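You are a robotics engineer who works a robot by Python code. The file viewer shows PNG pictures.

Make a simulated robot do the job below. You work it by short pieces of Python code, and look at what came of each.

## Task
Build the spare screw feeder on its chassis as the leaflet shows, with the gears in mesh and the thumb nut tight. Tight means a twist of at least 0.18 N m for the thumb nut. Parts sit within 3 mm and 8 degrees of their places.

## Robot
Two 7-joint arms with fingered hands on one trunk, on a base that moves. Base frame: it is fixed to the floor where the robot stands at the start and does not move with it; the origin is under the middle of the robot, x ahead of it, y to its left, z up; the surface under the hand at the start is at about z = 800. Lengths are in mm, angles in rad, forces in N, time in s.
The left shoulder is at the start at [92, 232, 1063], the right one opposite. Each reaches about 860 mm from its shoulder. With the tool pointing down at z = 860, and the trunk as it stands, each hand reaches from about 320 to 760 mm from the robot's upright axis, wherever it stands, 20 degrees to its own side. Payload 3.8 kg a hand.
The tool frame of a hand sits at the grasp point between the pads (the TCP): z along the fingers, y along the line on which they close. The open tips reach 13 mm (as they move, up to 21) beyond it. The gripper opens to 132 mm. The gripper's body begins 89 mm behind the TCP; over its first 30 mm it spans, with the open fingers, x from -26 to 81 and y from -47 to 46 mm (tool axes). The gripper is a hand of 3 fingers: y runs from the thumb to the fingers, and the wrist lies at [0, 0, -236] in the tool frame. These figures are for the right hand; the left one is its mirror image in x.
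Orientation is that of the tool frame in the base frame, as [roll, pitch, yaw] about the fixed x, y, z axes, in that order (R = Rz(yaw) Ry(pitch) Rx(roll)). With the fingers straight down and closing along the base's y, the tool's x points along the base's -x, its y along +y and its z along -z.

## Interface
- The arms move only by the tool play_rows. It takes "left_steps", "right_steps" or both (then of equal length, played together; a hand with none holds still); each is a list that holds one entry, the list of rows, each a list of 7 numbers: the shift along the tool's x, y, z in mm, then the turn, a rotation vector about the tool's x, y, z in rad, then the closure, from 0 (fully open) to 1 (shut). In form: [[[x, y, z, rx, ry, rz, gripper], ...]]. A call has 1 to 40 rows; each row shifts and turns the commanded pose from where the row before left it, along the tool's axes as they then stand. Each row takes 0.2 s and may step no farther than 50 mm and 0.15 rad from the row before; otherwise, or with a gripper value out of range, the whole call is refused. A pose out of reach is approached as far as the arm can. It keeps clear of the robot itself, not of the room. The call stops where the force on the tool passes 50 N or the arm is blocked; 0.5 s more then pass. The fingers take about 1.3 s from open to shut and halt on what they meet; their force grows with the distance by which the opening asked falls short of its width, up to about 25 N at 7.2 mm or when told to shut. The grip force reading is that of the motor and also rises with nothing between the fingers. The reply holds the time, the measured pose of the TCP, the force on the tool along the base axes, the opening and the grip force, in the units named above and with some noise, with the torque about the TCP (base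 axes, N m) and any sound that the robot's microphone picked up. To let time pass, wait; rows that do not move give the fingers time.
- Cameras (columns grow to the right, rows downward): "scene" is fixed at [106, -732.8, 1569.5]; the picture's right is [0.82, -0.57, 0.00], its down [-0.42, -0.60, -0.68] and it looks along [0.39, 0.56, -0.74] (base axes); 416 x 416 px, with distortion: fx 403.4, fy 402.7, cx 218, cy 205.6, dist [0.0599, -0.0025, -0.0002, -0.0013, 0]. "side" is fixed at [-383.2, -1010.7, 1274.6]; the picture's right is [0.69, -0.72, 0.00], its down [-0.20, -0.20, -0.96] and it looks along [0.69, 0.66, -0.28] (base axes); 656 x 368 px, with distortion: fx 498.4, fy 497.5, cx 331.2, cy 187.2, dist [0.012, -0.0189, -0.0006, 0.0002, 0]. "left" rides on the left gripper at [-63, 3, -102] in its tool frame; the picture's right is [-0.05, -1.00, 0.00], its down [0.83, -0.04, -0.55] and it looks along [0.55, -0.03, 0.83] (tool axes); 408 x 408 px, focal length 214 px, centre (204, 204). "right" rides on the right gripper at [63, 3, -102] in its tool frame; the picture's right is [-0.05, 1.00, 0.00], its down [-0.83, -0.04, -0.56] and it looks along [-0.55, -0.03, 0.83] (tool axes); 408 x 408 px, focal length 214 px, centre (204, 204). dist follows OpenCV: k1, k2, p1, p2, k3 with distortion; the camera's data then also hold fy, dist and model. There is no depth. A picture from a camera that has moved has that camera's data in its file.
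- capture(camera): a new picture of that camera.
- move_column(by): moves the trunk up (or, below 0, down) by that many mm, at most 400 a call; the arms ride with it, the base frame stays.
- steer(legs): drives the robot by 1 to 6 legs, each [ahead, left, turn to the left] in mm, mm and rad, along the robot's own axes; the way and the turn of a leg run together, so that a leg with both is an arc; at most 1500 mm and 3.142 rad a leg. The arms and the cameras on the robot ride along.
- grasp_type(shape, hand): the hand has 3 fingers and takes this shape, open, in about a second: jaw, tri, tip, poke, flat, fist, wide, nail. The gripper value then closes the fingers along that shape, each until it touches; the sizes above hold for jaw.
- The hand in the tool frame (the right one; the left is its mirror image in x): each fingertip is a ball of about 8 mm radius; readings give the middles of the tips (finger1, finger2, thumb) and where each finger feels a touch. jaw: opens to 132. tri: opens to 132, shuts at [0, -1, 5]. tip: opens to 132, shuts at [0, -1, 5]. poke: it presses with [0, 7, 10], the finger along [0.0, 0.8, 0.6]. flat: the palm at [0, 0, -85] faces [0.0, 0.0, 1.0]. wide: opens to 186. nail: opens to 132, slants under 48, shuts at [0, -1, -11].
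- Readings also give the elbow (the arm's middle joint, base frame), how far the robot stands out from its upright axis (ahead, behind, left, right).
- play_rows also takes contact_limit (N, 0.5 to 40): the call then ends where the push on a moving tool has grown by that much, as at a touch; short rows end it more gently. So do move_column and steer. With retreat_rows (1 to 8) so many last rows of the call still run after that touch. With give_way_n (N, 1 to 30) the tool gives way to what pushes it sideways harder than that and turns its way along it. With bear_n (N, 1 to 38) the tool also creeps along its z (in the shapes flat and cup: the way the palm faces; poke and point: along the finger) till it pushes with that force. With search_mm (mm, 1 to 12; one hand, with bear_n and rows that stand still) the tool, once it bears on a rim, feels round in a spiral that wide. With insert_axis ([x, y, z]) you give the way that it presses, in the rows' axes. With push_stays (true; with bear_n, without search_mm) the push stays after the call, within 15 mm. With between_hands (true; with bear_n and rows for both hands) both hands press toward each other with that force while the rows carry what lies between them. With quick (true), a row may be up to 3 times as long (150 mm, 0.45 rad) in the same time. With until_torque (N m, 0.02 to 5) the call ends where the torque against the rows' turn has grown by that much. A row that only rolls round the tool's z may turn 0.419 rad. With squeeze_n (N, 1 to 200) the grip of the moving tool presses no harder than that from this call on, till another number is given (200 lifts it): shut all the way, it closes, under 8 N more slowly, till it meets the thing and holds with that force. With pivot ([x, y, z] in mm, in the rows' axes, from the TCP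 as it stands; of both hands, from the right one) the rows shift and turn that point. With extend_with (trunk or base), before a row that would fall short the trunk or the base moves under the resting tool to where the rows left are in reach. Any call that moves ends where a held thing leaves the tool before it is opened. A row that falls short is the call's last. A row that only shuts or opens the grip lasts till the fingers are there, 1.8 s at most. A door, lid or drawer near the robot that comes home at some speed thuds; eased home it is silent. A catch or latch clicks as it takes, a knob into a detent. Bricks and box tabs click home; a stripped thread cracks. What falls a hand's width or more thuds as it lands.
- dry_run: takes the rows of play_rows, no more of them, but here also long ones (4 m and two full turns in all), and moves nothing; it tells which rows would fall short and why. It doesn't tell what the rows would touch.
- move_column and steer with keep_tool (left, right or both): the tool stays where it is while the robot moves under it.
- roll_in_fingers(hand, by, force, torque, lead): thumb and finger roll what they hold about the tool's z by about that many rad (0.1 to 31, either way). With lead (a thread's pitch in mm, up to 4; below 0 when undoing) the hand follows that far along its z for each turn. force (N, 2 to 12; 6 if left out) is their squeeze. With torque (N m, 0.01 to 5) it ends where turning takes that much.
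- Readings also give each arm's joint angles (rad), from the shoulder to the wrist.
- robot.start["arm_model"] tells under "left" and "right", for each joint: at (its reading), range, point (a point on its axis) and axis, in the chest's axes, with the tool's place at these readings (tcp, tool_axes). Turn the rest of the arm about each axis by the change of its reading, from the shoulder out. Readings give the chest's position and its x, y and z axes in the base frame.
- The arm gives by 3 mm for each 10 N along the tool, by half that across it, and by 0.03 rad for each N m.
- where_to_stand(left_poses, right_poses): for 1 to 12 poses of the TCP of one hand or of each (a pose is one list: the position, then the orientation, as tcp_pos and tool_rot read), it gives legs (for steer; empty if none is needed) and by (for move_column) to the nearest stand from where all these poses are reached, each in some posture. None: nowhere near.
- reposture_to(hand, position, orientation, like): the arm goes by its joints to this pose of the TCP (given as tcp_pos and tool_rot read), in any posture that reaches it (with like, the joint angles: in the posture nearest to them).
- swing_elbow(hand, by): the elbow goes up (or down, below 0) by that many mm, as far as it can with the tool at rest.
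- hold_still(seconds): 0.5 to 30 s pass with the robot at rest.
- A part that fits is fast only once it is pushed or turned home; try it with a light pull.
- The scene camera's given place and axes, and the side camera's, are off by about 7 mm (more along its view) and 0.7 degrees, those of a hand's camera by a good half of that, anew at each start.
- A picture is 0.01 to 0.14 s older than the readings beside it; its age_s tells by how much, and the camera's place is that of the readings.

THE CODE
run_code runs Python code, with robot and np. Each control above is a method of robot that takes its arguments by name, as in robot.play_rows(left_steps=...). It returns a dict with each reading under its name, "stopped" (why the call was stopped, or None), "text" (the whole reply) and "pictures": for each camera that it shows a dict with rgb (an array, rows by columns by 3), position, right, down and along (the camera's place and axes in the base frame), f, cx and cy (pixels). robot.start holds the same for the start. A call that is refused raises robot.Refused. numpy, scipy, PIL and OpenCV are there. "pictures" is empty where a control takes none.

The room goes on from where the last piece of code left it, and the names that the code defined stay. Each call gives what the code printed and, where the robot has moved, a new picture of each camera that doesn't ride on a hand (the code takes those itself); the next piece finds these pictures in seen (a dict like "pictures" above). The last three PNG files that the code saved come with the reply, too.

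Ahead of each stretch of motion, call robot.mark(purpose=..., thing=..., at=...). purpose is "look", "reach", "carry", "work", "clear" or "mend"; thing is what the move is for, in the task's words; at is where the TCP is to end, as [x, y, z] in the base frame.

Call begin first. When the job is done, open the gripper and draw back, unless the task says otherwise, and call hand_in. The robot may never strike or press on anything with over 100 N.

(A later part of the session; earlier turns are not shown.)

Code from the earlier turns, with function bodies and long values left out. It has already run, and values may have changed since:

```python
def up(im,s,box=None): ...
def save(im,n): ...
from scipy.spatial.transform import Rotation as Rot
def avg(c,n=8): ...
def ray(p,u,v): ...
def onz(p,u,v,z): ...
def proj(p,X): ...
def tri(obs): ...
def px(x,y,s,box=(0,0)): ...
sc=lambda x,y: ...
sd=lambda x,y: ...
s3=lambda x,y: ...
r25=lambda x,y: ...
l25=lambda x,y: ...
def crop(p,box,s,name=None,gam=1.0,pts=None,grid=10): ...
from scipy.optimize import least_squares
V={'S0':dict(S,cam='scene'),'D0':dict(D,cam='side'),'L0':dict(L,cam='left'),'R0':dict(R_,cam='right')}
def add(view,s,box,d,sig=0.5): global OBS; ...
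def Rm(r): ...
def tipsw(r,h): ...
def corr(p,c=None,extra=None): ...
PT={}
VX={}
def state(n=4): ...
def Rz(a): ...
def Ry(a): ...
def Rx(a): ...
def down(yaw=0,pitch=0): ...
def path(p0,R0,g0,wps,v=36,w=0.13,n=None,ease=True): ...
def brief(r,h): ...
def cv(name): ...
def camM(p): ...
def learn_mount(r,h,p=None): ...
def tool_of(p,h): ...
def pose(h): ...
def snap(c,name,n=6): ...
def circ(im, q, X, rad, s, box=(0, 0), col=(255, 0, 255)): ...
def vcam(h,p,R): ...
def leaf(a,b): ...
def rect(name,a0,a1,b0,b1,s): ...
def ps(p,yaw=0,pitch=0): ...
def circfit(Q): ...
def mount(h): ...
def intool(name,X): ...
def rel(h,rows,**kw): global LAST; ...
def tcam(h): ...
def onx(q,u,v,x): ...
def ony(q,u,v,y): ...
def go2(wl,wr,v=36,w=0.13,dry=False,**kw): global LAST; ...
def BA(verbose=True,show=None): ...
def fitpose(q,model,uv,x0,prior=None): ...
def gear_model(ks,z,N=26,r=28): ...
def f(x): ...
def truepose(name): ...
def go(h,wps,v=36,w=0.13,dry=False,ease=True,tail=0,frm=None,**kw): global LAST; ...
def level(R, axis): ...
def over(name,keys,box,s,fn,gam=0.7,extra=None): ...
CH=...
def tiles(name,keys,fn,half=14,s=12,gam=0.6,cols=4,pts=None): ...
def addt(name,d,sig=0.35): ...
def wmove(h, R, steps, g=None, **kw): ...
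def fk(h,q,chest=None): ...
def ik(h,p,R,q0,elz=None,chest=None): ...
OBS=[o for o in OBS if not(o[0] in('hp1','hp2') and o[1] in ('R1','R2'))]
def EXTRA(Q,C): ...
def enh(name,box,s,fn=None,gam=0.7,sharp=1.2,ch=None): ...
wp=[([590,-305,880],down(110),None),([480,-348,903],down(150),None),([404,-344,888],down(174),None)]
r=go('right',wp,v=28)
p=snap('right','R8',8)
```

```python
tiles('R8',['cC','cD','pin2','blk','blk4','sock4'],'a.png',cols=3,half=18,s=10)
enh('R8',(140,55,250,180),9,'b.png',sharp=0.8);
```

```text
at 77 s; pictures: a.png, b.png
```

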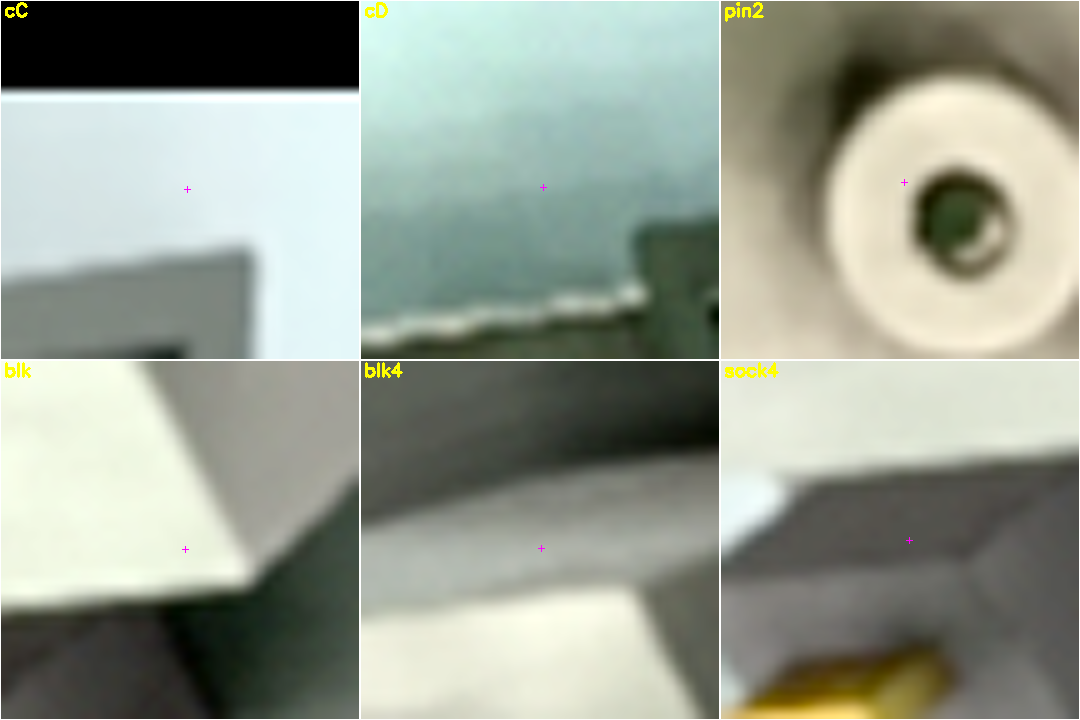

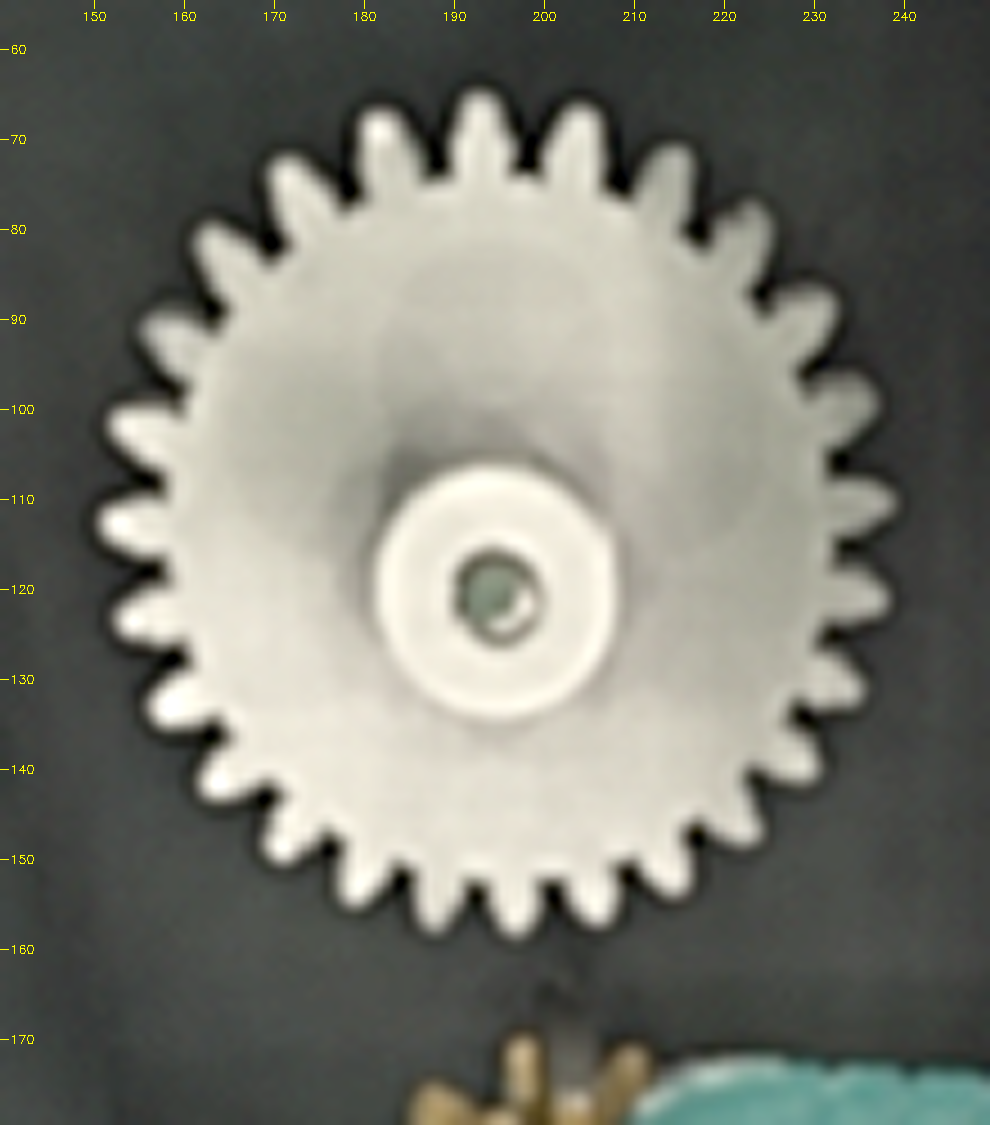

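```python
addt('R8',dict(cC=(254,243),cD=(632,227),pin2=(965,222),blk=(254,586),blk4=(633,581),sock4=(963,560)),0.4)
V['R8']['loose']=1.5
BA(show=CH+['cA'])
def pin_model(ks,z,N=12,r=13.8): return [[r*np.cos(2*np.pi*k/N),r*np.sin(2*np.pi*k/N),z] for k in ks]
q=tcam('right')
def pinfit(bot,top,hub,hubbase,box=(165,160),s=14):
    m=pin_model(bot,0)+pin_model(top,-7.5)+[[0,0,-17.7]]*3
    uv=[px(*a,s,box) for a in list(bot.values())+list(top.values())+[hub]*3]
    Rg,tg=fitpose(q,m,uv,(np.eye(3),[0,1,5]),prior=lambda x:[x[0]/0.06,x[1]/0.06,(x[5]-5.0)/0.7]);print(tg.round(2),np.degrees(Rot.from_matrix(Rg).as_rotvec()).round(1));return Rg,tg
R7=pinfit({0:(485,158),1:(655,172),-1:(325,218),-2:(235,345)},{0:(482,250),-1:(315,312),-2:(225,438)},(552,668),None)
R8=pinfit({0:(462,138),1:(640,155),-1:(315,212),-2:(215,338)},{0:(465,243),-1:(287,300),-2:(195,440)},(547,672),None)
print(truepose('R8'),V['R8']['tcp'])
```

```text
cost 115.61195167926014 380
scene [1.18 0.18 0.08] [ 6.4 -3.2  0.9]
side [-0.33 -0.15 -0.15] [ 1.2 -1.   2.3]
left [0.24 0.41 0.08] [ 1.   1.  -0.3]
right [-0.23  0.1   0.34] [ 1.6 -0.5 -3. ]
[('cE', 'S0', [0.2, -1.1]), ('f6', 'S0', [-1.1, 1.0]), ('blk', 'D0', [-0.1, 1.4]), ('f5', 'D0', [1.5, -0.4]), ('f7', 'D0', [0.2, 1.3]), ('pinion', 'R0', [0.0, 1.6]), ('cC', 'R3', [1.3, 0.4])]
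{'L0': [0.0, 0.2, -0.2], 'R0': [0.0, 0.1, -0.7], 'L1': [0.3, -0.1, -0.0], 'L2': [-0.0, -0.2, -0.1], 'L3': [0.2, 0.6, 0.0], 'L19': [0.1, -0.3, -0.0], 'R1': [0.4, 0.7, 0.6], 'L20': [-0.7, 1.5, 0.0], 'R2': [0.5, -0.8, 0.2], 'L21': [0.5, -0.2, 0.0], 'L24': [-0.4, -0.7, 2.1], 'L25': [-0.4, -0.2, -0.1], 'R3': [0.2, -0.2, 0.1], 'R8': [-2.1, -0.8, -0.4]}
cB [373.4, -382.6, 868.0]; cC [481.5, -387.9, 867.9]; cD [485.8, -304.3, 868.0]; cE [377.4, -298.7, 868.0]; cF [383.0, -194.5, 839.1]; cH [491.2, -200.0, 839.1]; blk [424.9, -273.1, 887.1]; blk2 [426.7, -236.3, 887.1]; blk3 [460.7, -237.8, 887.1]; blk4 [458.5, -274.6, 887.1]; stud [448.3, -262.3, 919.6]; spin [449.3, -244.1, 894.3]; pin1 [402.6, -343.8, 859.1]; pin2 [441.4, -345.4, 859.0]; post [435.4, -216.2, 909.9]; sock1 [390.1, -202.6, 859.4]; sock2 [407.4, -203.5, 859.4]; sock3 [389.1, -225.9, 859.4]; sock4 [406.1, -226.2, 859.4]; cA [373.4, -382.5, 803.7]
res [-0.2, -0.3, 0.2, -0.3, 0.1, 0.4, -0.0, 0.5, 0.1, -1.2, 0.2, -0.5, -0.2, 0.0, -0.1, 0.3, -0.1, 0.3, -0.1, 0.3] sd [0.8 1.2 0.9] [0.46 0.24 0.96]
[-0.77  1.35  6.73] [ 1.1 -1.7 -6.8]
res [0.0, 0.1, 0.1, -0.4, -0.8, 0.1, -0.1, 0.4, 0.0, -1.2, 0.8, 0.2, 0.6, -0.2, -0.2, 0.2, -0.2, 0.2, -0.2, 0.2] sd [0.8 1.1 0.9] [0.34 0.23 0.63]
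[0.87 0.88 5.31] [ 1.7  0.7 -7.7]
(array([ 406.05910142, -343.32592104,  888.13072612]), array([[ 0.99455478, -0.10409954,  0.00490684],
       [-0.10411335, -0.99456191,  0.00264799],
       [ 0.00460451, -0.00314444, -0.99998446]])) [ 404.59809116 -345.33788376  888.37236415]
at 77 s; pictures: none, as the robot has not moved
```

```python
q=cv('R8')
tl=[(480,88),(583,102),(678,143),(757,202),(832,290),(877,390),(897,500),(890,603),(862,697),(817,778),(755,845),(680,897),(601,929),(516,939),(433,934),(350,907),(272,860),(202,795),(150,718),(113,628),(96,523),(106,418),(142,315),(200,225),(280,153),(375,105)]
Q=np.array([onz(q,*px(*a,9,(140,55)),847.3) for a in tl]);c,rr,sd_=circfit(Q)
ang=np.degrees(np.arctan2(Q[:,1]-c[1],Q[:,0]-c[0]));ph=np.degrees(np.angle(np.mean(np.exp(1j*np.radians(ang)*26))))/26
d=PT['pin1']-PT['pin2'];line=np.degrees(np.arctan2(d[1],d[0]))
P26=360/26;dg=(ph+P26/2-line+P26/2)%P26-P26/2;want=line-180-dg*26/12
print(c,rr,ph,line,dg,want)
Rg,tg=R8;pT,RT=truepose('R8')
Rt=level(RT,Rg[:,2]);t0=Rt@Rg[:,0];have=np.degrees(np.arctan2(t0[1],t0[0]));Rt=Rz(want-have)@Rt;print(have)
pt=PT['pin1']+[0,0,3]-Rt@tg;print(pt-pT)
robot.mark(purpose='carry',thing='brass pinion',at=pt.tolist())
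r=go('right',[(pt,Rt,None)],frm='R8',v=8,w=0.05)
p=snap('right','R9',8);enh('R9',(165,160,240,230),14,'b.png');V['R9']['loose']=3;VX['R9']=VX['R8'].copy()
tiles('R9',['cC','cD','pin2','blk','blk4','sock4'],'a.png',cols=3,half=18,s=10);
```

```text
[ 440.87 -344.94] 28.37 6.292620045946254 177.5897910395988 1.7797520832705622 -6.266338474154091
1.6975533152192894
[ -3.97723545   0.7494456  -20.78619709]
t 78.1 stopped: None | right [399.9, -343.4, 868.4] [3.102, 0.018, -0.24] F [0.1, -0.4, -0.5] T [0.0, 0.01, 0.03] w 6.0 gf 5.3 j [2.238, 1.26, -1.471, 2.414, -1.306, 1.424, 0.276]
    right_touch: [[6.9, 5.1, -6.4], [-6.3, 4.1, -11.0], [1.1, -7.2, -9.6]]
    right joints allow a turn about the tool's z of: [2.793, -3.316]
at 78 s; pictures: scene, side, b.png, a.png
```

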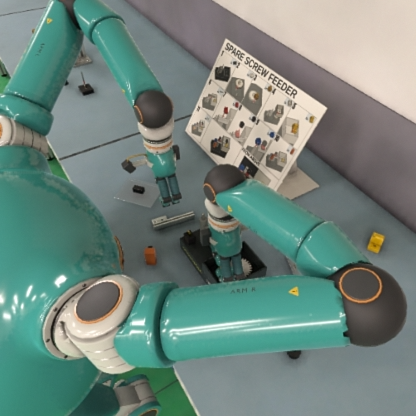

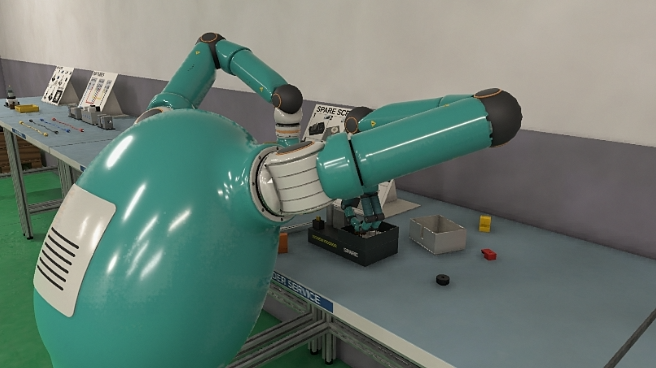

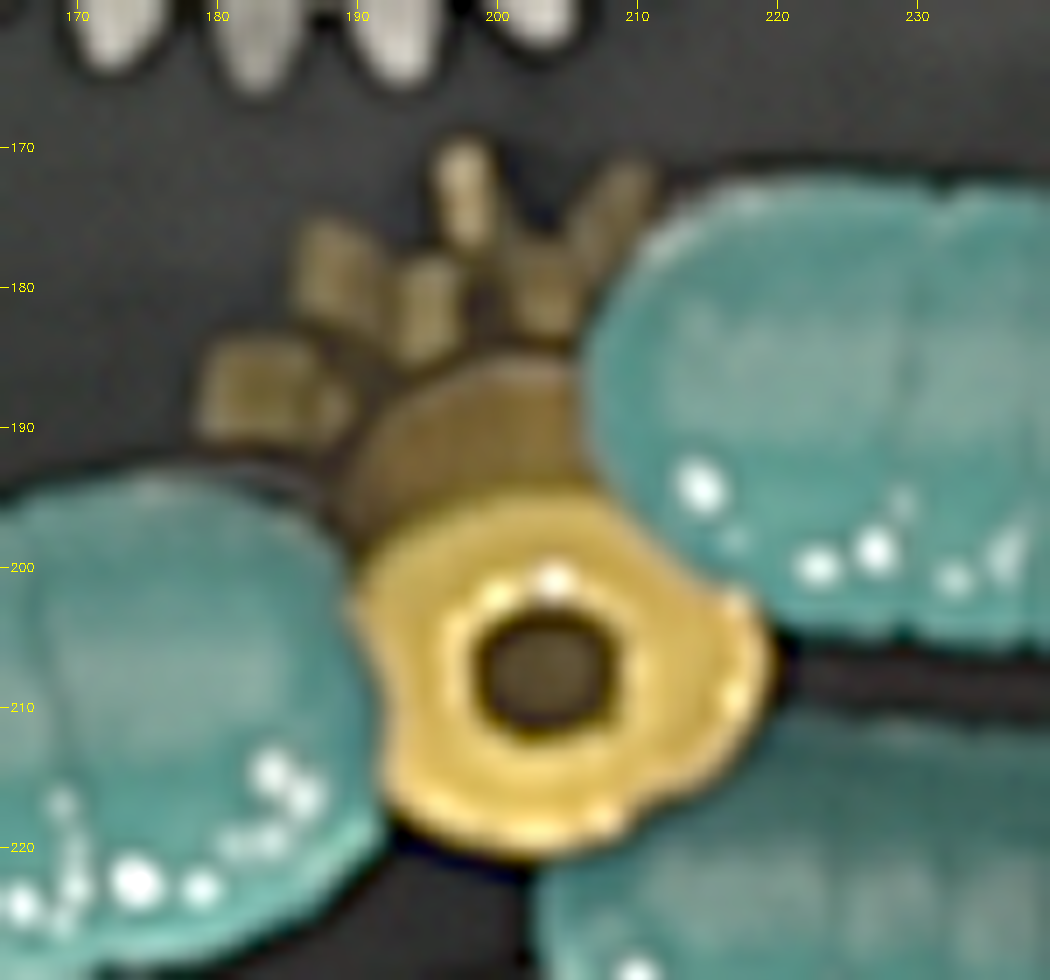

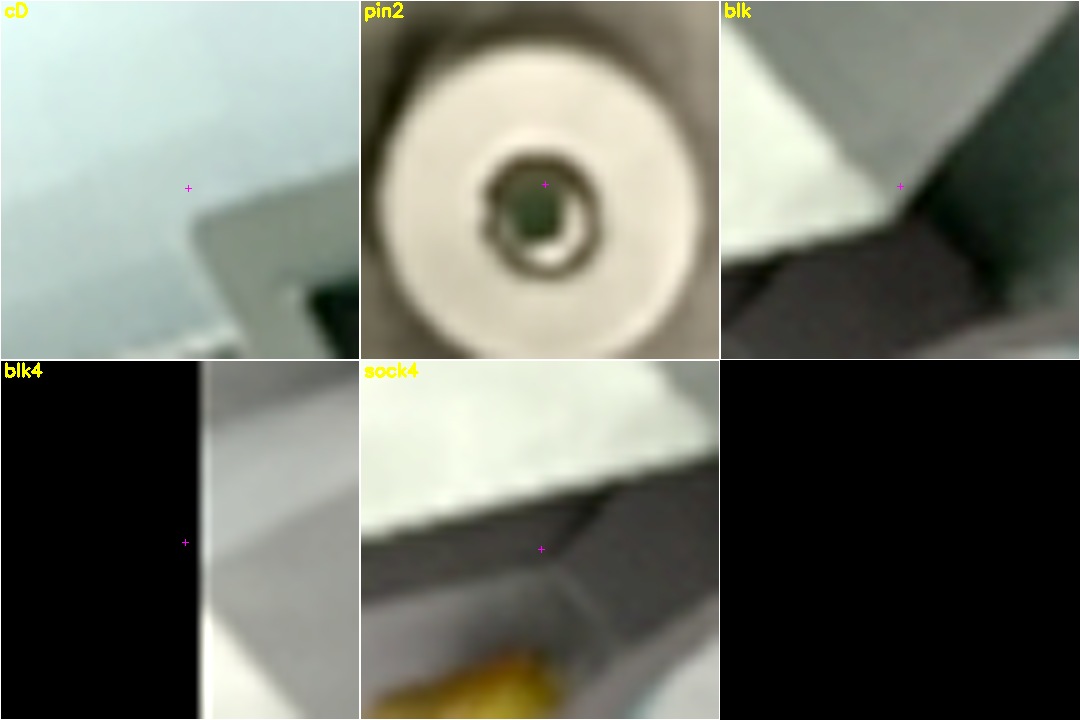

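```python
def locate(name,sp=2.0,sr=0.003,keep=False):
    global OBS
    os_=[o for o in OBS if o[1]==name]
    X=np.array([PT[o[0]] for o in os_]);uv=np.array([[o[2],o[3]] for o in os_]);sg=np.array([[o[4]] for o in os_])
    f=lambda e:np.r_[((proj(corr(V[name],None,e),X)-uv)/sg).ravel(),e[:3]/sr,e[3:]/sp]
    s=least_squares(f,np.zeros(6),loss='soft_l1',f_scale=2,x_scale=[.001]*3+[1]*3);VX[name]=s.x
    print(name,'offs',np.degrees(s.x[:3]).round(2),(truepose(name)[0]-V[name]['tcp']).round(2),{o[0]:e.round(1).tolist() for o,e in zip(os_,proj(cv(name),X)-uv)})
    if not keep: OBS=[o for o in OBS if o[1]!=name]
addt('R9',dict(cD=(189,216),pin2=(540,213),blk=(900,220),sock4=(552,562)),0.4)
locate('R9')
pT,RT=truepose('R9');print('hole',pT+RT@tg,'pin',PT['pin1'],'axis',RT@Rg[:,2],'tooth',np.degrees(np.arctan2(*(RT@Rg[:,0])[1::-1])))
```

```text
R9 offs [-0.02 -0.15 -0.1 ] [ 2.7   1.5  -1.12] {'cD': [-0.3, 0.7], 'pin2': [0.6, -0.4], 'blk': [0.2, -0.8], 'sock4': [-0.7, 0.3]}
hole [ 402.94357504 -343.05455526  862.42709593] pin [ 402.62173192 -343.79136613  859.05156828] axis [-0.00712694 -0.00120305 -0.99997388] tooth -6.021619632188754
at 78 s; pictures: none, as the robot has not moved
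```

```python
robot.mark(purpose='carry',thing='brass pinion',at=(pT+[-0.3,-0.7,-16]).tolist())
r=wmove('right',RT,[[-0.35,-0.75,-1.5]]+[[0,0,-2]]*8,contact_limit=4);print(pose('right')[0],r['right_fingertips'])
p=snap('right','R10',4);crop(p,(110,90,300,280),6,'a.png',0.7);
```

```text
t 79.4 stopped: stopped in row 4 (right hand): the force on the tool changed by as much as was asked; the commanded pose now lies on the row's line, as far along as the tool got | right [398.7, -343.8, 863.7] [3.105, 0.017, -0.235] F [0.7, 0.4, -0.5] T [0.04, 0.0, -0.01] w 6.3 gf 6.5 j [2.248, 1.26, -1.494, 2.417, -1.312, 1.41, 0.274]
    right_touch: [[6.6, 6.2, -5.8], [-6.9, 5.0, -11.5], [1.0, -8.4, -10.5]]
    right joints allow a turn about the tool's z of: [2.793, -3.316]
    stopped in row 4 (right hand): the force on the tool changed by as much as was asked; the commanded pose now lies on the row's line, as far along as the tool got
[ 400.61037203 -342.81868627  866.21106103] [[12.0, 12.0, -11.4], [-12.0, 9.5, -11.1], [0.1, -12.6, -11.7]]
at 79 s; pictures: scene, side, a.png
```

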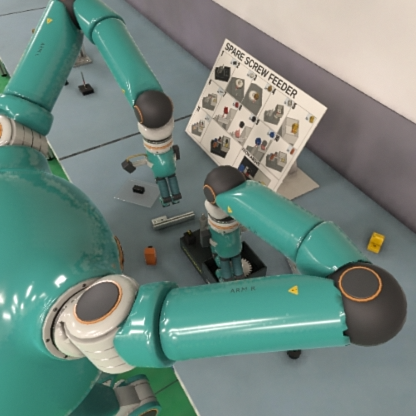

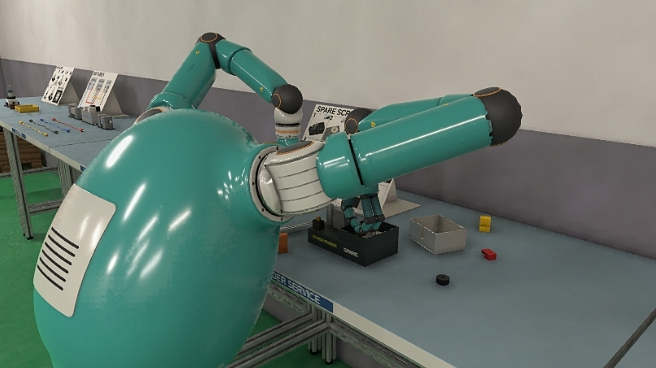

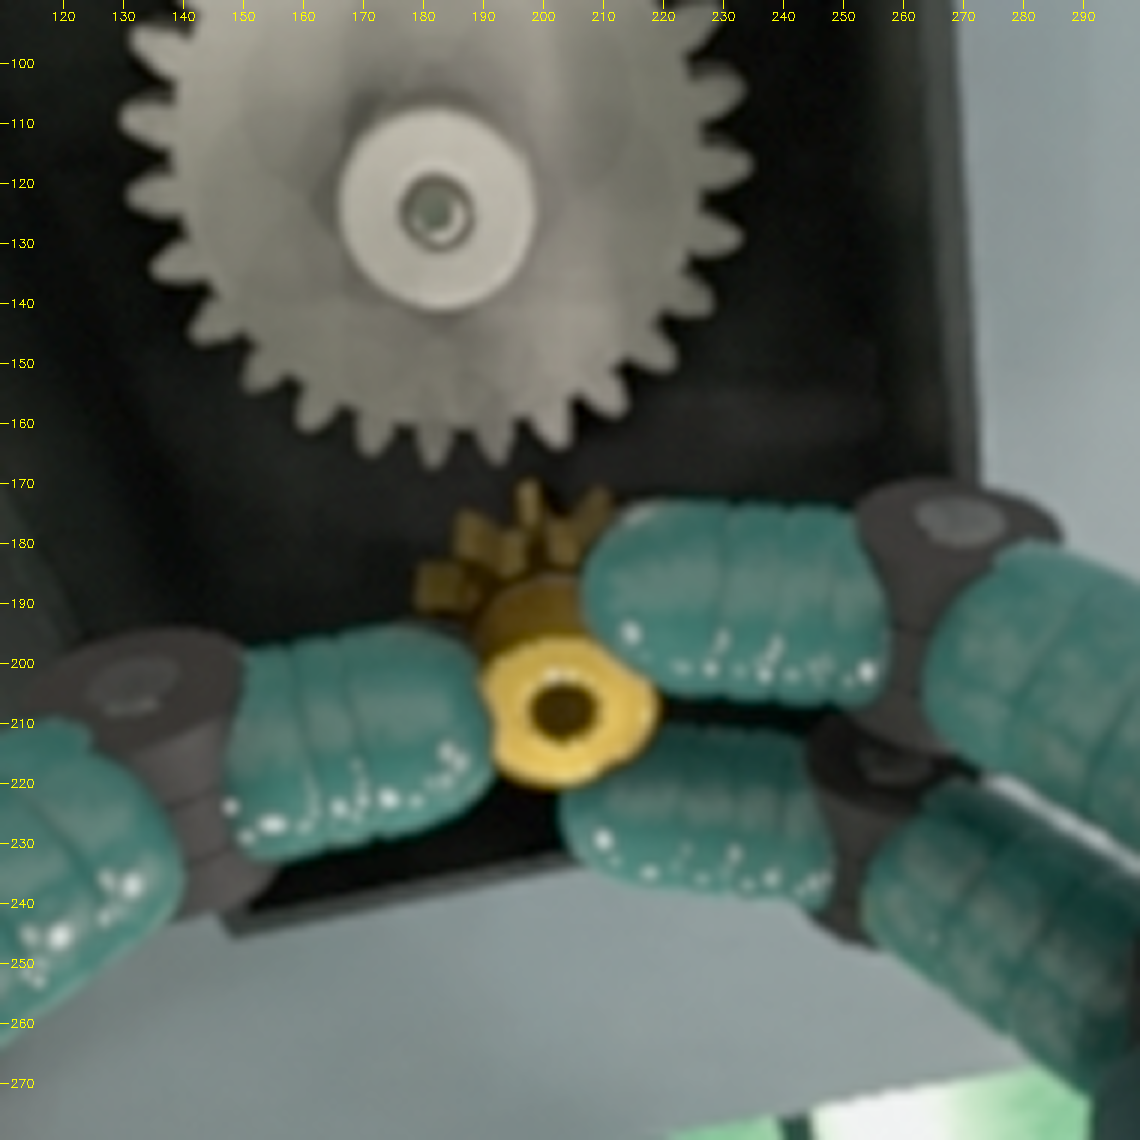

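```python
ax=(RT.T@np.array([0,0,-1.])).tolist()
robot.mark(purpose='work',thing='brass pinion',at=[400,-344,852])
r=rel('right',[[0,0,0,0,0,0,1]]*3,bear_n=3,search_mm=3,insert_axis=ax);print(pose('right')[0],r['right_fingertips'])
p=snap('right','R11',6);crop(p,(110,90,300,280),6,'a.png',0.7);
```

```text
t 97.6 stopped: None | right [399.5, -342.7, 857.2] [3.116, 0.013, -0.238] F [-0.8, -1.0, 3.1] T [-0.03, -0.03, -0.01] w 3.8 gf 8.0 j [2.206, 1.26, -1.473, 2.428, -1.349, 1.407, 0.286]
    right_mean force: [0.43, -0.04, 1.47]
    right_touch: [[6.4, 5.6, -2.5], [-7.4, 1.5, -4.1], [-0.4, -7.8, -4.3]]
    right joints allow a turn about the tool's z of: [2.793, -3.316]
    the right tool went since the first touch: [0.2, 0.5, -0.6]
[ 401.5330013  -343.05911114  859.07675576] [[12.0, 10.8, -10.7], [-12.2, 7.7, -11.2], [0.3, -13.0, -10.9]]
at 98 s; pictures: scene, side, a.png
```

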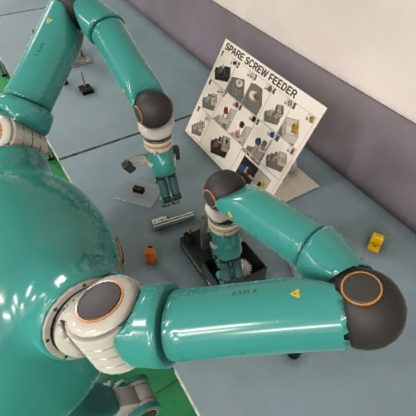

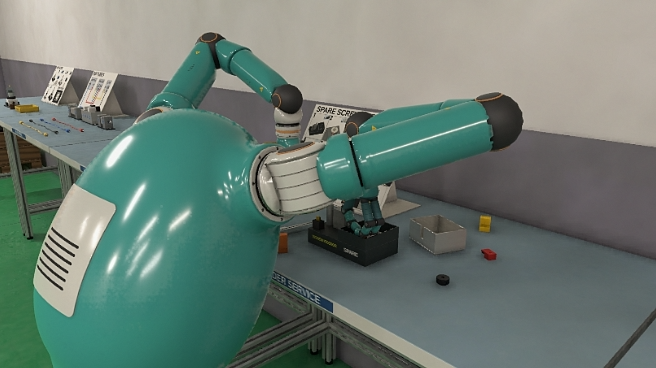

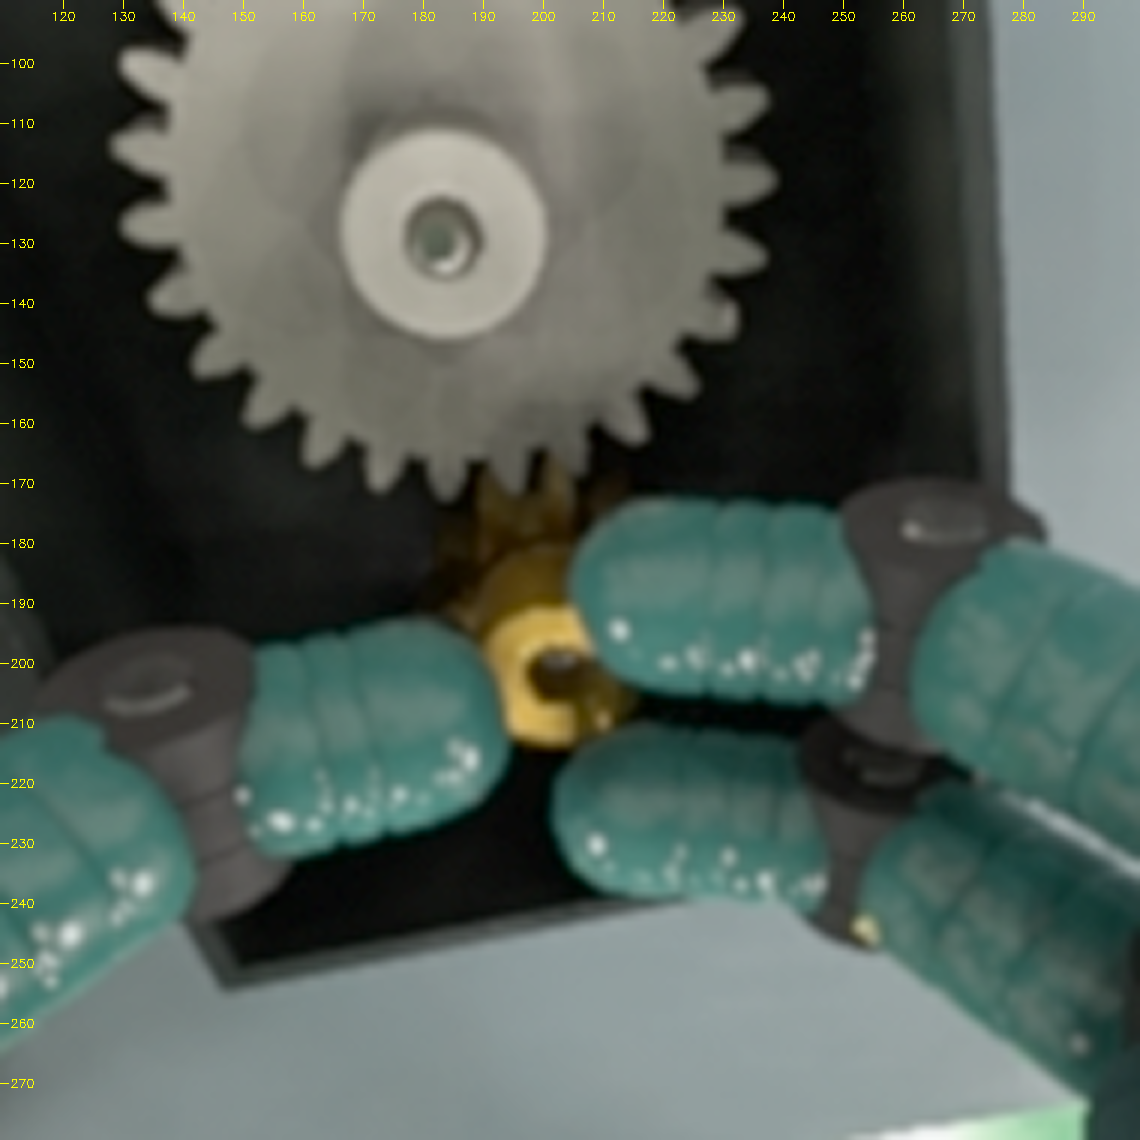

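```python
enh('R11',(165,150,240,220),14,'b.png')
p0,R0=pose('right')
robot.mark(purpose='clear',thing='brass pinion',at=(p0+[0,0,22]).tolist())
r=rel('right',[[0,0,0,0,0,0,0.9],[*(R0.T@[0,0,4]),0,0,0,0.88],[*(R0.T@[0,0,10]),0,0,0,0.85],[*(R0.T@[0,0,8]),0,0,0,0.83],[0,0,0,0,0,0,0.83]])
p=snap('right','R12',8);enh('R12',(140,100,260,220),9,'a.png');
```

```text
t 99.6 stopped: None | right [400.5, -344.1, 878.9] [3.115, 0.007, -0.236] F [0.5, 0.5, 0.6] T [0.0, -0.03, -0.02] w 22.9 gf 0.2 j [2.244, 1.276, -1.436, 2.421, -1.286, 1.44, 0.276]
    right joints allow a turn about the tool's z of: [2.793, -3.316]
at 100 s; pictures: scene, side, b.png, a.png
```

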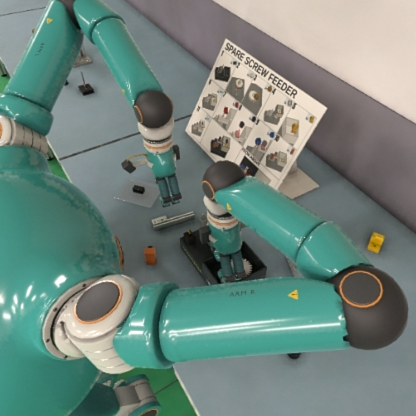

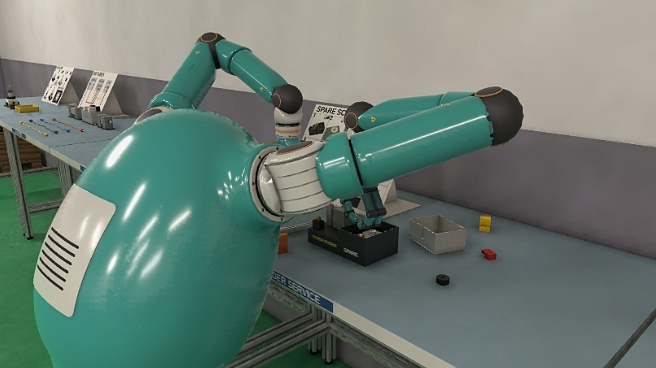

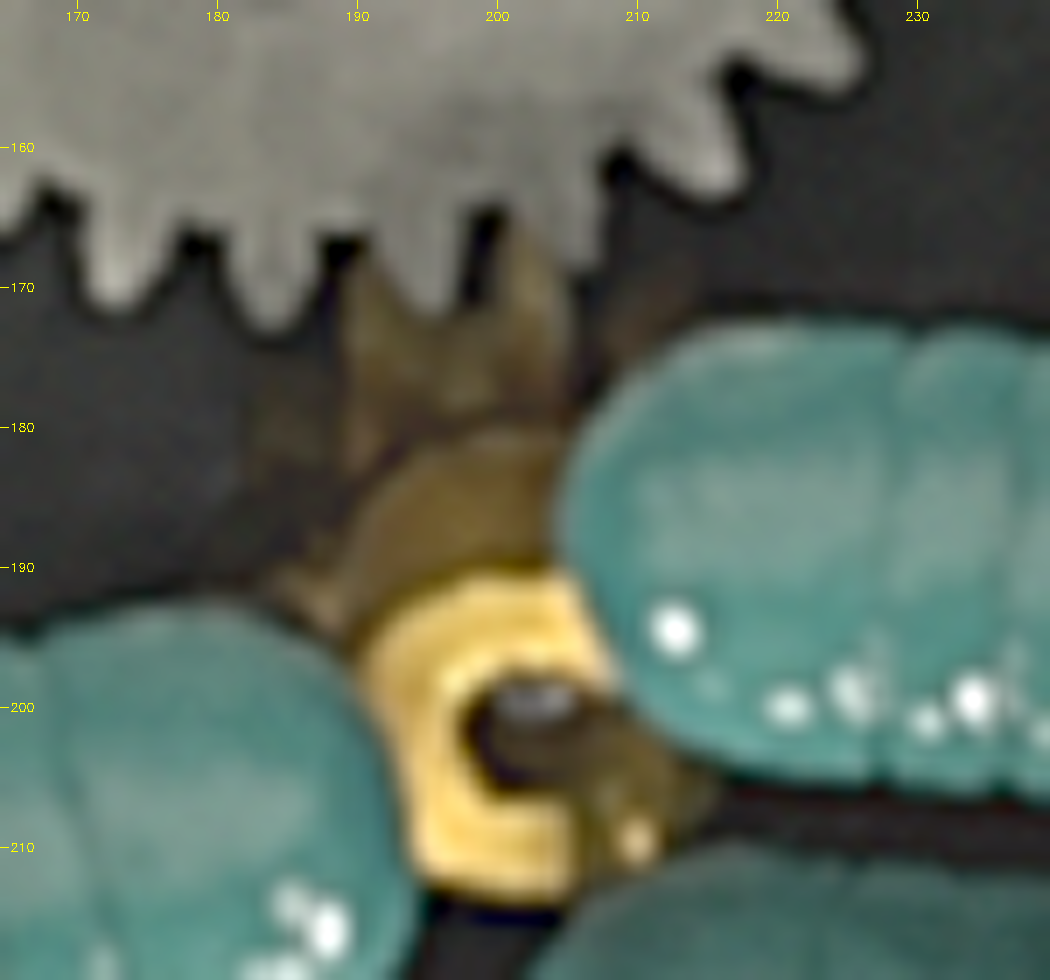

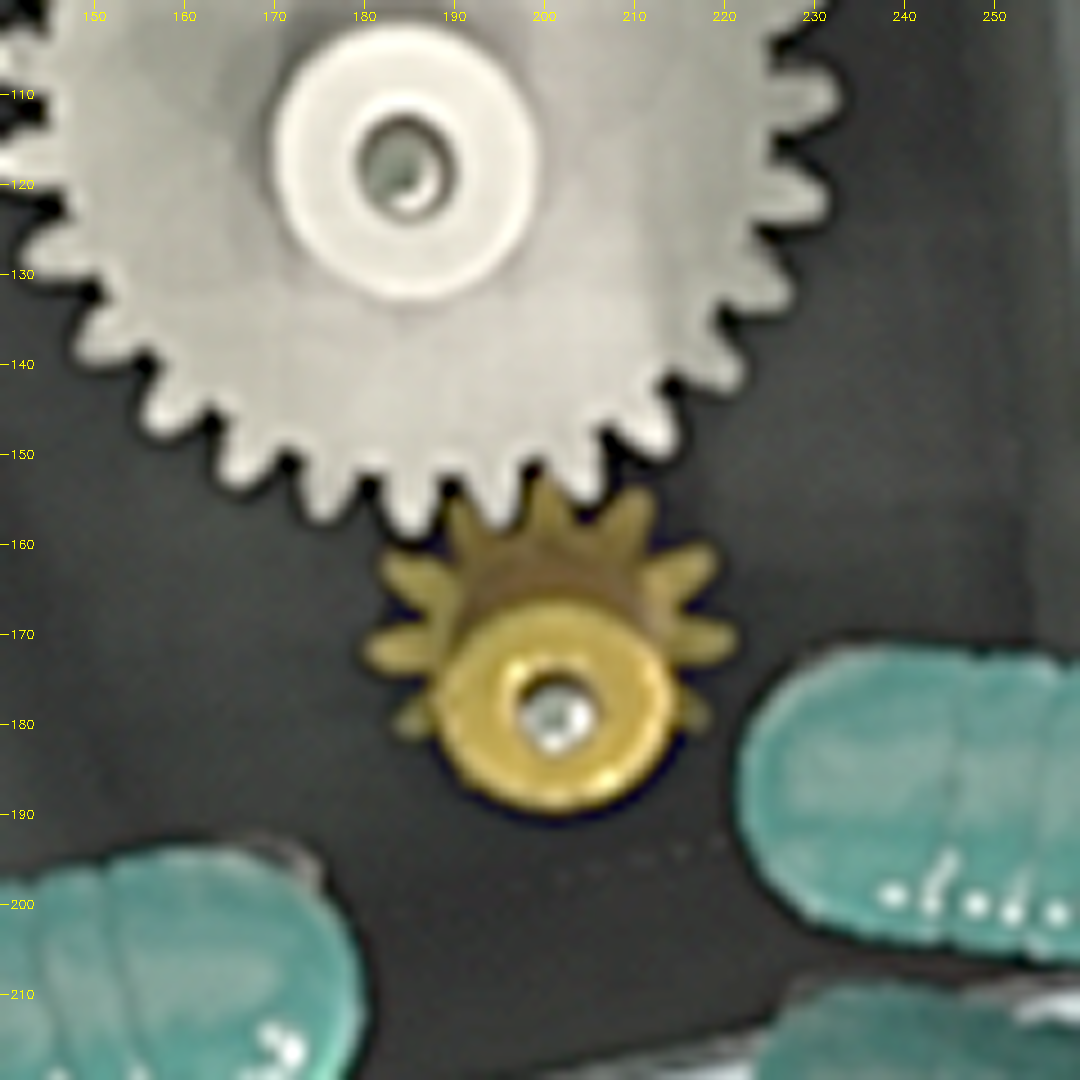

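```python
HP=['h1','h2','h3','h4']
def rectpose(keys):
    Q=np.array([PT[k] for k in keys]);c=Q.mean(0);d=(Q[0]-Q[3])+(Q[1]-Q[2]);e=(Q[1]-Q[0])+(Q[2]-Q[3])
    a=np.degrees(np.arctan2(d[1],d[0]));b=np.degrees(np.arctan2(e[1],e[0]))+90
    return c,(a*1.6+b)/2.6,np.linalg.norm(d)/2,np.linalg.norm(e)/2
hc,ha,l1,l2=rectpose(HP);print(hc,ha,l1,l2)
gc,ga,l1,l2=rectpose(['cD','cC','cB','cE']);print(gc,ga,l1,l2)
Rh=down(ha+90);ph=np.array([hc[0],hc[1],895])
wp=[([440,-365,925],down(164),0.8),([520,-405,935],down(160),0.35),(ph+[-5,0,20],Rh,0),(ph,Rh,0)]
go('right',wp+[(ph-[0,0,55],Rh,0)],v=30,dry=True)
robot.mark(purpose='reach',thing='hopper',at=ph.tolist())
r=go('right',wp,v=30,tail=1);print(r['right_fingertips'])
p=snap('right','R13',6);over('R13',HP+['hp1','hp2','h1b','h3b','h4b'],(0,0,408,330),3,'a.png',1.0);
```

```text
[ 590.38800686 -420.85592962  854.02062451] 66.57520153709473 109.65824942179394 84.86496197230957
[ 429.52449067 -343.3618122   867.94105076] -2.8628358059905414 108.40758530242313 83.7892602020205
12 every row is in reach
right fingertips at the last pose, as now bent (base frame): [[592.0, -445.0, 850.0], [571.0, -434.0, 851.0], [598.0, -402.0, 851.0]]
t 102.3 stopped: None | right [589.4, -422.2, 895.8] [3.138, 0.009, -0.414] F [0.1, -0.3, 0.0] T [0.0, -0.01, 0.02] w 130.4 gf 0.1 j [2.183, 1.286, -1.484, 1.735, -1.307, 1.539, -0.243]
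    right joints allow a turn about the tool's z of: [3.316, -2.793]
[[11.6, 74.2, 4.9], [-12.5, 74.1, 5.1], [-0.4, -74.8, 3.7]]
at 102 s; pictures: scene, side, a.png
```

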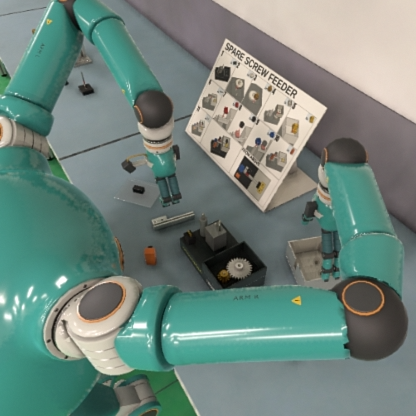

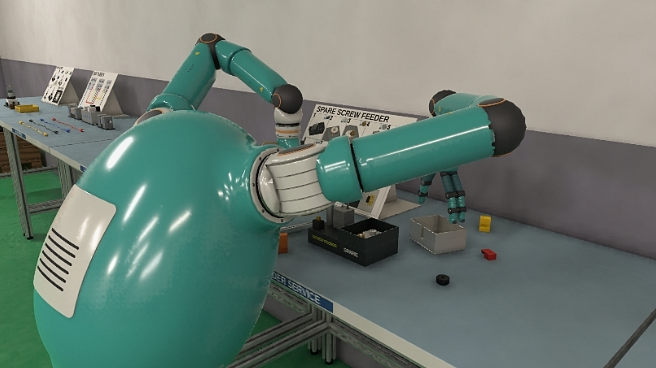

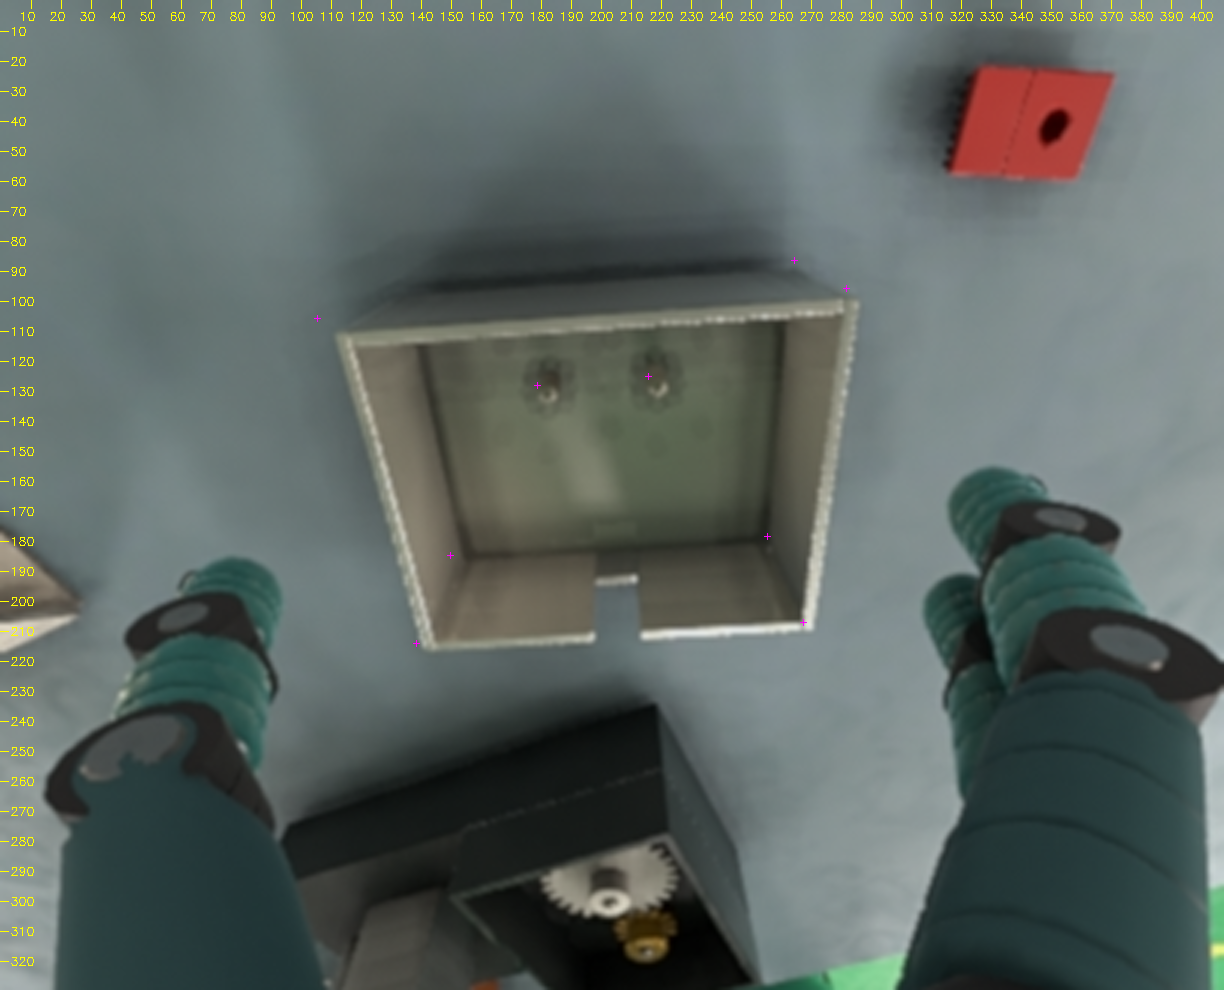

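```python
tiles('R13',HP+['hp1','hp2','cCb','cC','cD','pin1','pin2','red'],'a.png',cols=4,half=14,s=10,gam=0.8);
```

```text
at 102 s; pictures: a.png
```

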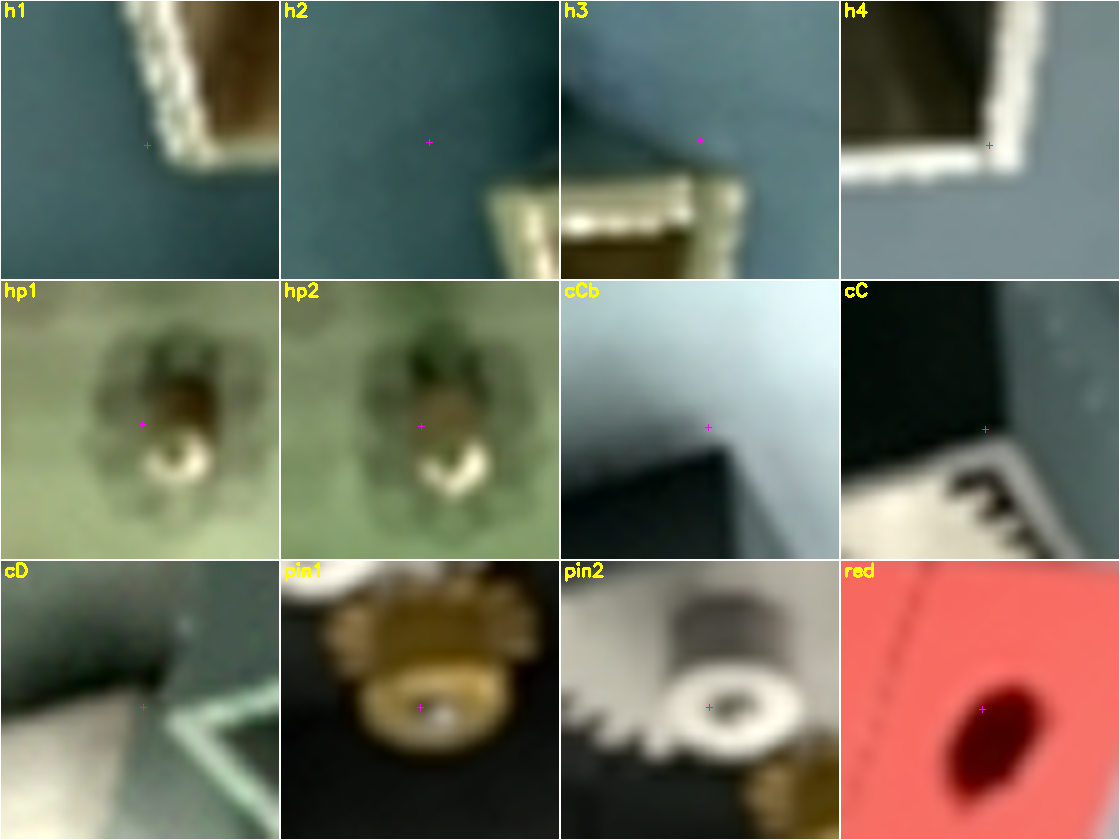

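```python
addt('R13',dict(h1=(166,171),h2=(485,186),h3=(746,176),h4=(1021,172),hp1=(176,456),hp2=(452,463),cCb=(726,446),cC=(1007,433),cD=(160,717),pin1=(437,711),pin2=(733,707),red=(995,742)),0.45)
addt('R9',dict(cD=(189,216),pin2=(540,213),blk=(900,220),sock4=(552,562)),0.4)
add('R4b',18,(172,138),dict(pinion=(552,678)),0.4)
for k in('R8','R9','L20','L21','L24','R2'): V[k]['loose']=1.3
_E=EXTRA
def EXTRA(Q,C):
    d=lambda a,b:np.linalg.norm(Q[a]-Q[b])
    return _E(Q,C)+[(d('h1','h2')-84)/.4,(d('h3','h4')-84)/.4,(d('h1','h4')-108)/.4,(d('h2','h3')-108)/.4,(d('h1','h3')-d('h2','h4'))/.3,(Q['pinion'][2]-817.5)/0.7]
BA(show=CH+HP+['cA','hp1','hp2','red','nut','pinion','gear'])
hc,ha,l1,l2=rectpose(HP);print(hc,ha,l1,l2);print(truepose('R13')[0],V['R13']['tcp'])
```

```text
cost 151.77132338906318 420
scene [1.22 0.18 0.09] [ 6.6 -2.   2. ]
side [-0.32 -0.14 -0.16] [ 1.3 -0.5  3.7]
left [0.28 0.44 0.16] [ 1.1  1.3 -0. ]
right [-0.31  0.08  0.38] [ 1.3 -1.6 -3. ]
[('cE', 'S0', [0.1, -1.1]), ('blk', 'D0', [-0.1, 1.4]), ('f5', 'D0', [1.6, -0.3]), ('f7', 'D0', [0.2, 1.3]), ('pinion', 'R0', [0.1, 1.4]), ('lid3', 'L3', [1.1, 0.8]), ('spin', 'L19', [0.3, -1.1]), ('h2', 'R3', [1.2, 0.0]), ('cC', 'R3', [1.1, 0.2]), ('cG', 'L25', [0.3, 1.1])]
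{'L0': [0.0, -0.0, -0.2], 'R0': [0.0, 0.3, -0.7], 'L1': [0.6, -0.0, -0.0], 'L2': [0.0, -0.2, -0.2], 'L3': [0.4, 0.4, -0.1], 'L19': [0.1, -0.3, 0.0], 'R1': [0.2, 1.3, 0.5], 'L20': [-0.7, 1.6, -0.1], 'R2': [0.7, -0.4, 0.4], 'L21': [0.6, 0.1, -0.0], 'L24': [-0.4, -0.4, 2.2], 'L25': [-0.9, -0.3, -0.3], 'R3': [1.3, -0.2, 0.4], 'R4b': [0.8, 0.2, 0.0], 'R8': [-1.4, 0.1, -0.3], 'R9': [-1.1, -1.4, -0.3], 'R13': [-1.3, -0.5, -0.1]}
cB [373.1, -383.0, 867.9]; cC [481.3, -388.4, 867.8]; cD [485.7, -305.0, 867.8]; cE [377.2, -299.2, 867.9]; cF [383.0, -195.0, 839.1]; cH [491.1, -200.5, 839.1]; blk [424.8, -273.6, 887.2]; blk2 [426.7, -236.8, 887.1]; blk3 [460.7, -238.4, 887.0]; blk4 [458.4, -275.1, 887.1]; stud [448.1, -262.8, 919.4]; spin [449.2, -244.6, 894.1]; pin1 [402.4, -344.3, 858.8]; pin2 [441.2, -345.9, 858.8]; post [435.3, -216.7, 909.9]; sock1 [390.0, -202.9, 858.9]; sock2 [407.3, -203.8, 858.9]; sock3 [388.9, -226.2, 858.9]; sock4 [405.9, -226.6, 858.9]; h1 [572.6, -354.7, 855.0]; h2 [649.9, -388.5, 855.0]; h3 [606.3, -488.1, 855.0]; h4 [529.2, -454.6, 855.0]; cA [373.1, -383.0, 804.0]; hp1 [611.6, -414.4, 821.0]; hp2 [599.7, -442.1, 821.0]; red [609.5, -548.6, 813.5]; nut [428.6, -540.1, 814.3]; pinion [612.4, -298.4, 817.6]; gear [550.9, 22.9, 816.9]
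[ 589.49427124 -421.47850532  855.02843215] 66.463951273253 108.80284105547524 84.17625506536513
[ 589.23054239 -421.15739254  896.05479443] [ 588.19084626 -422.11810136  896.28147242]
at 102 s; pictures: none, as the robot has not moved
```

```python
Rh=down(ha+90);ph=np.array([hc[0],hc[1],843.5])+Rh@[0,0.4,0]
robot.mark(purpose='reach',thing='hopper',at=ph.tolist())
r=go('right',[(ph,Rh,0)],frm='R13',v=18)
r=rel('right',[[0,0,0,0,0,0,0.1],[0,0,0,0,0,0,0.16],[0,0,0,0,0,0,0.3]],squeeze_n=18);print(r['right_fingertips'])
p=snap('right','R14',6);crop(p,(0,60,408,330),3,'a.png',0.9);
```

```text
t 103.4 stopped: None | right [588.8, -421.7, 842.3] [-3.139, -0.003, -0.412] F [0.0, 0.2, 0.2] T [-0.03, 0.01, 0.01] w 130.5 gf 0.1 j [2.087, 1.279, -1.504, 1.778, -1.389, 1.435, -0.218]
    right joints allow a turn about the tool's z of: [3.142, -2.793]
t 105.2 stopped: None | right [588.9, -421.8, 842.4] [-3.139, -0.003, -0.412] F [-0.5, 0.2, 1.1] T [-0.02, 0.03, 0.02] w 105.9 gf 18.1 j [2.087, 1.281, -1.504, 1.778, -1.389, 1.435, -0.218]
    right_mean force: [-0.14, 0.12, -0.02]
    right_touch: [[10.6, 55.0, 6.0], [-12.3, 55.8, 6.2], [0.6, -55.4, 1.3]]
    right joints allow a turn about the tool's z of: [3.142, -2.793]
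[[11.8, 60.2, 6.3], [-11.8, 60.0, 6.3], [0.0, -61.4, 5.0]]
at 105 s; pictures: scene, side, a.png
```

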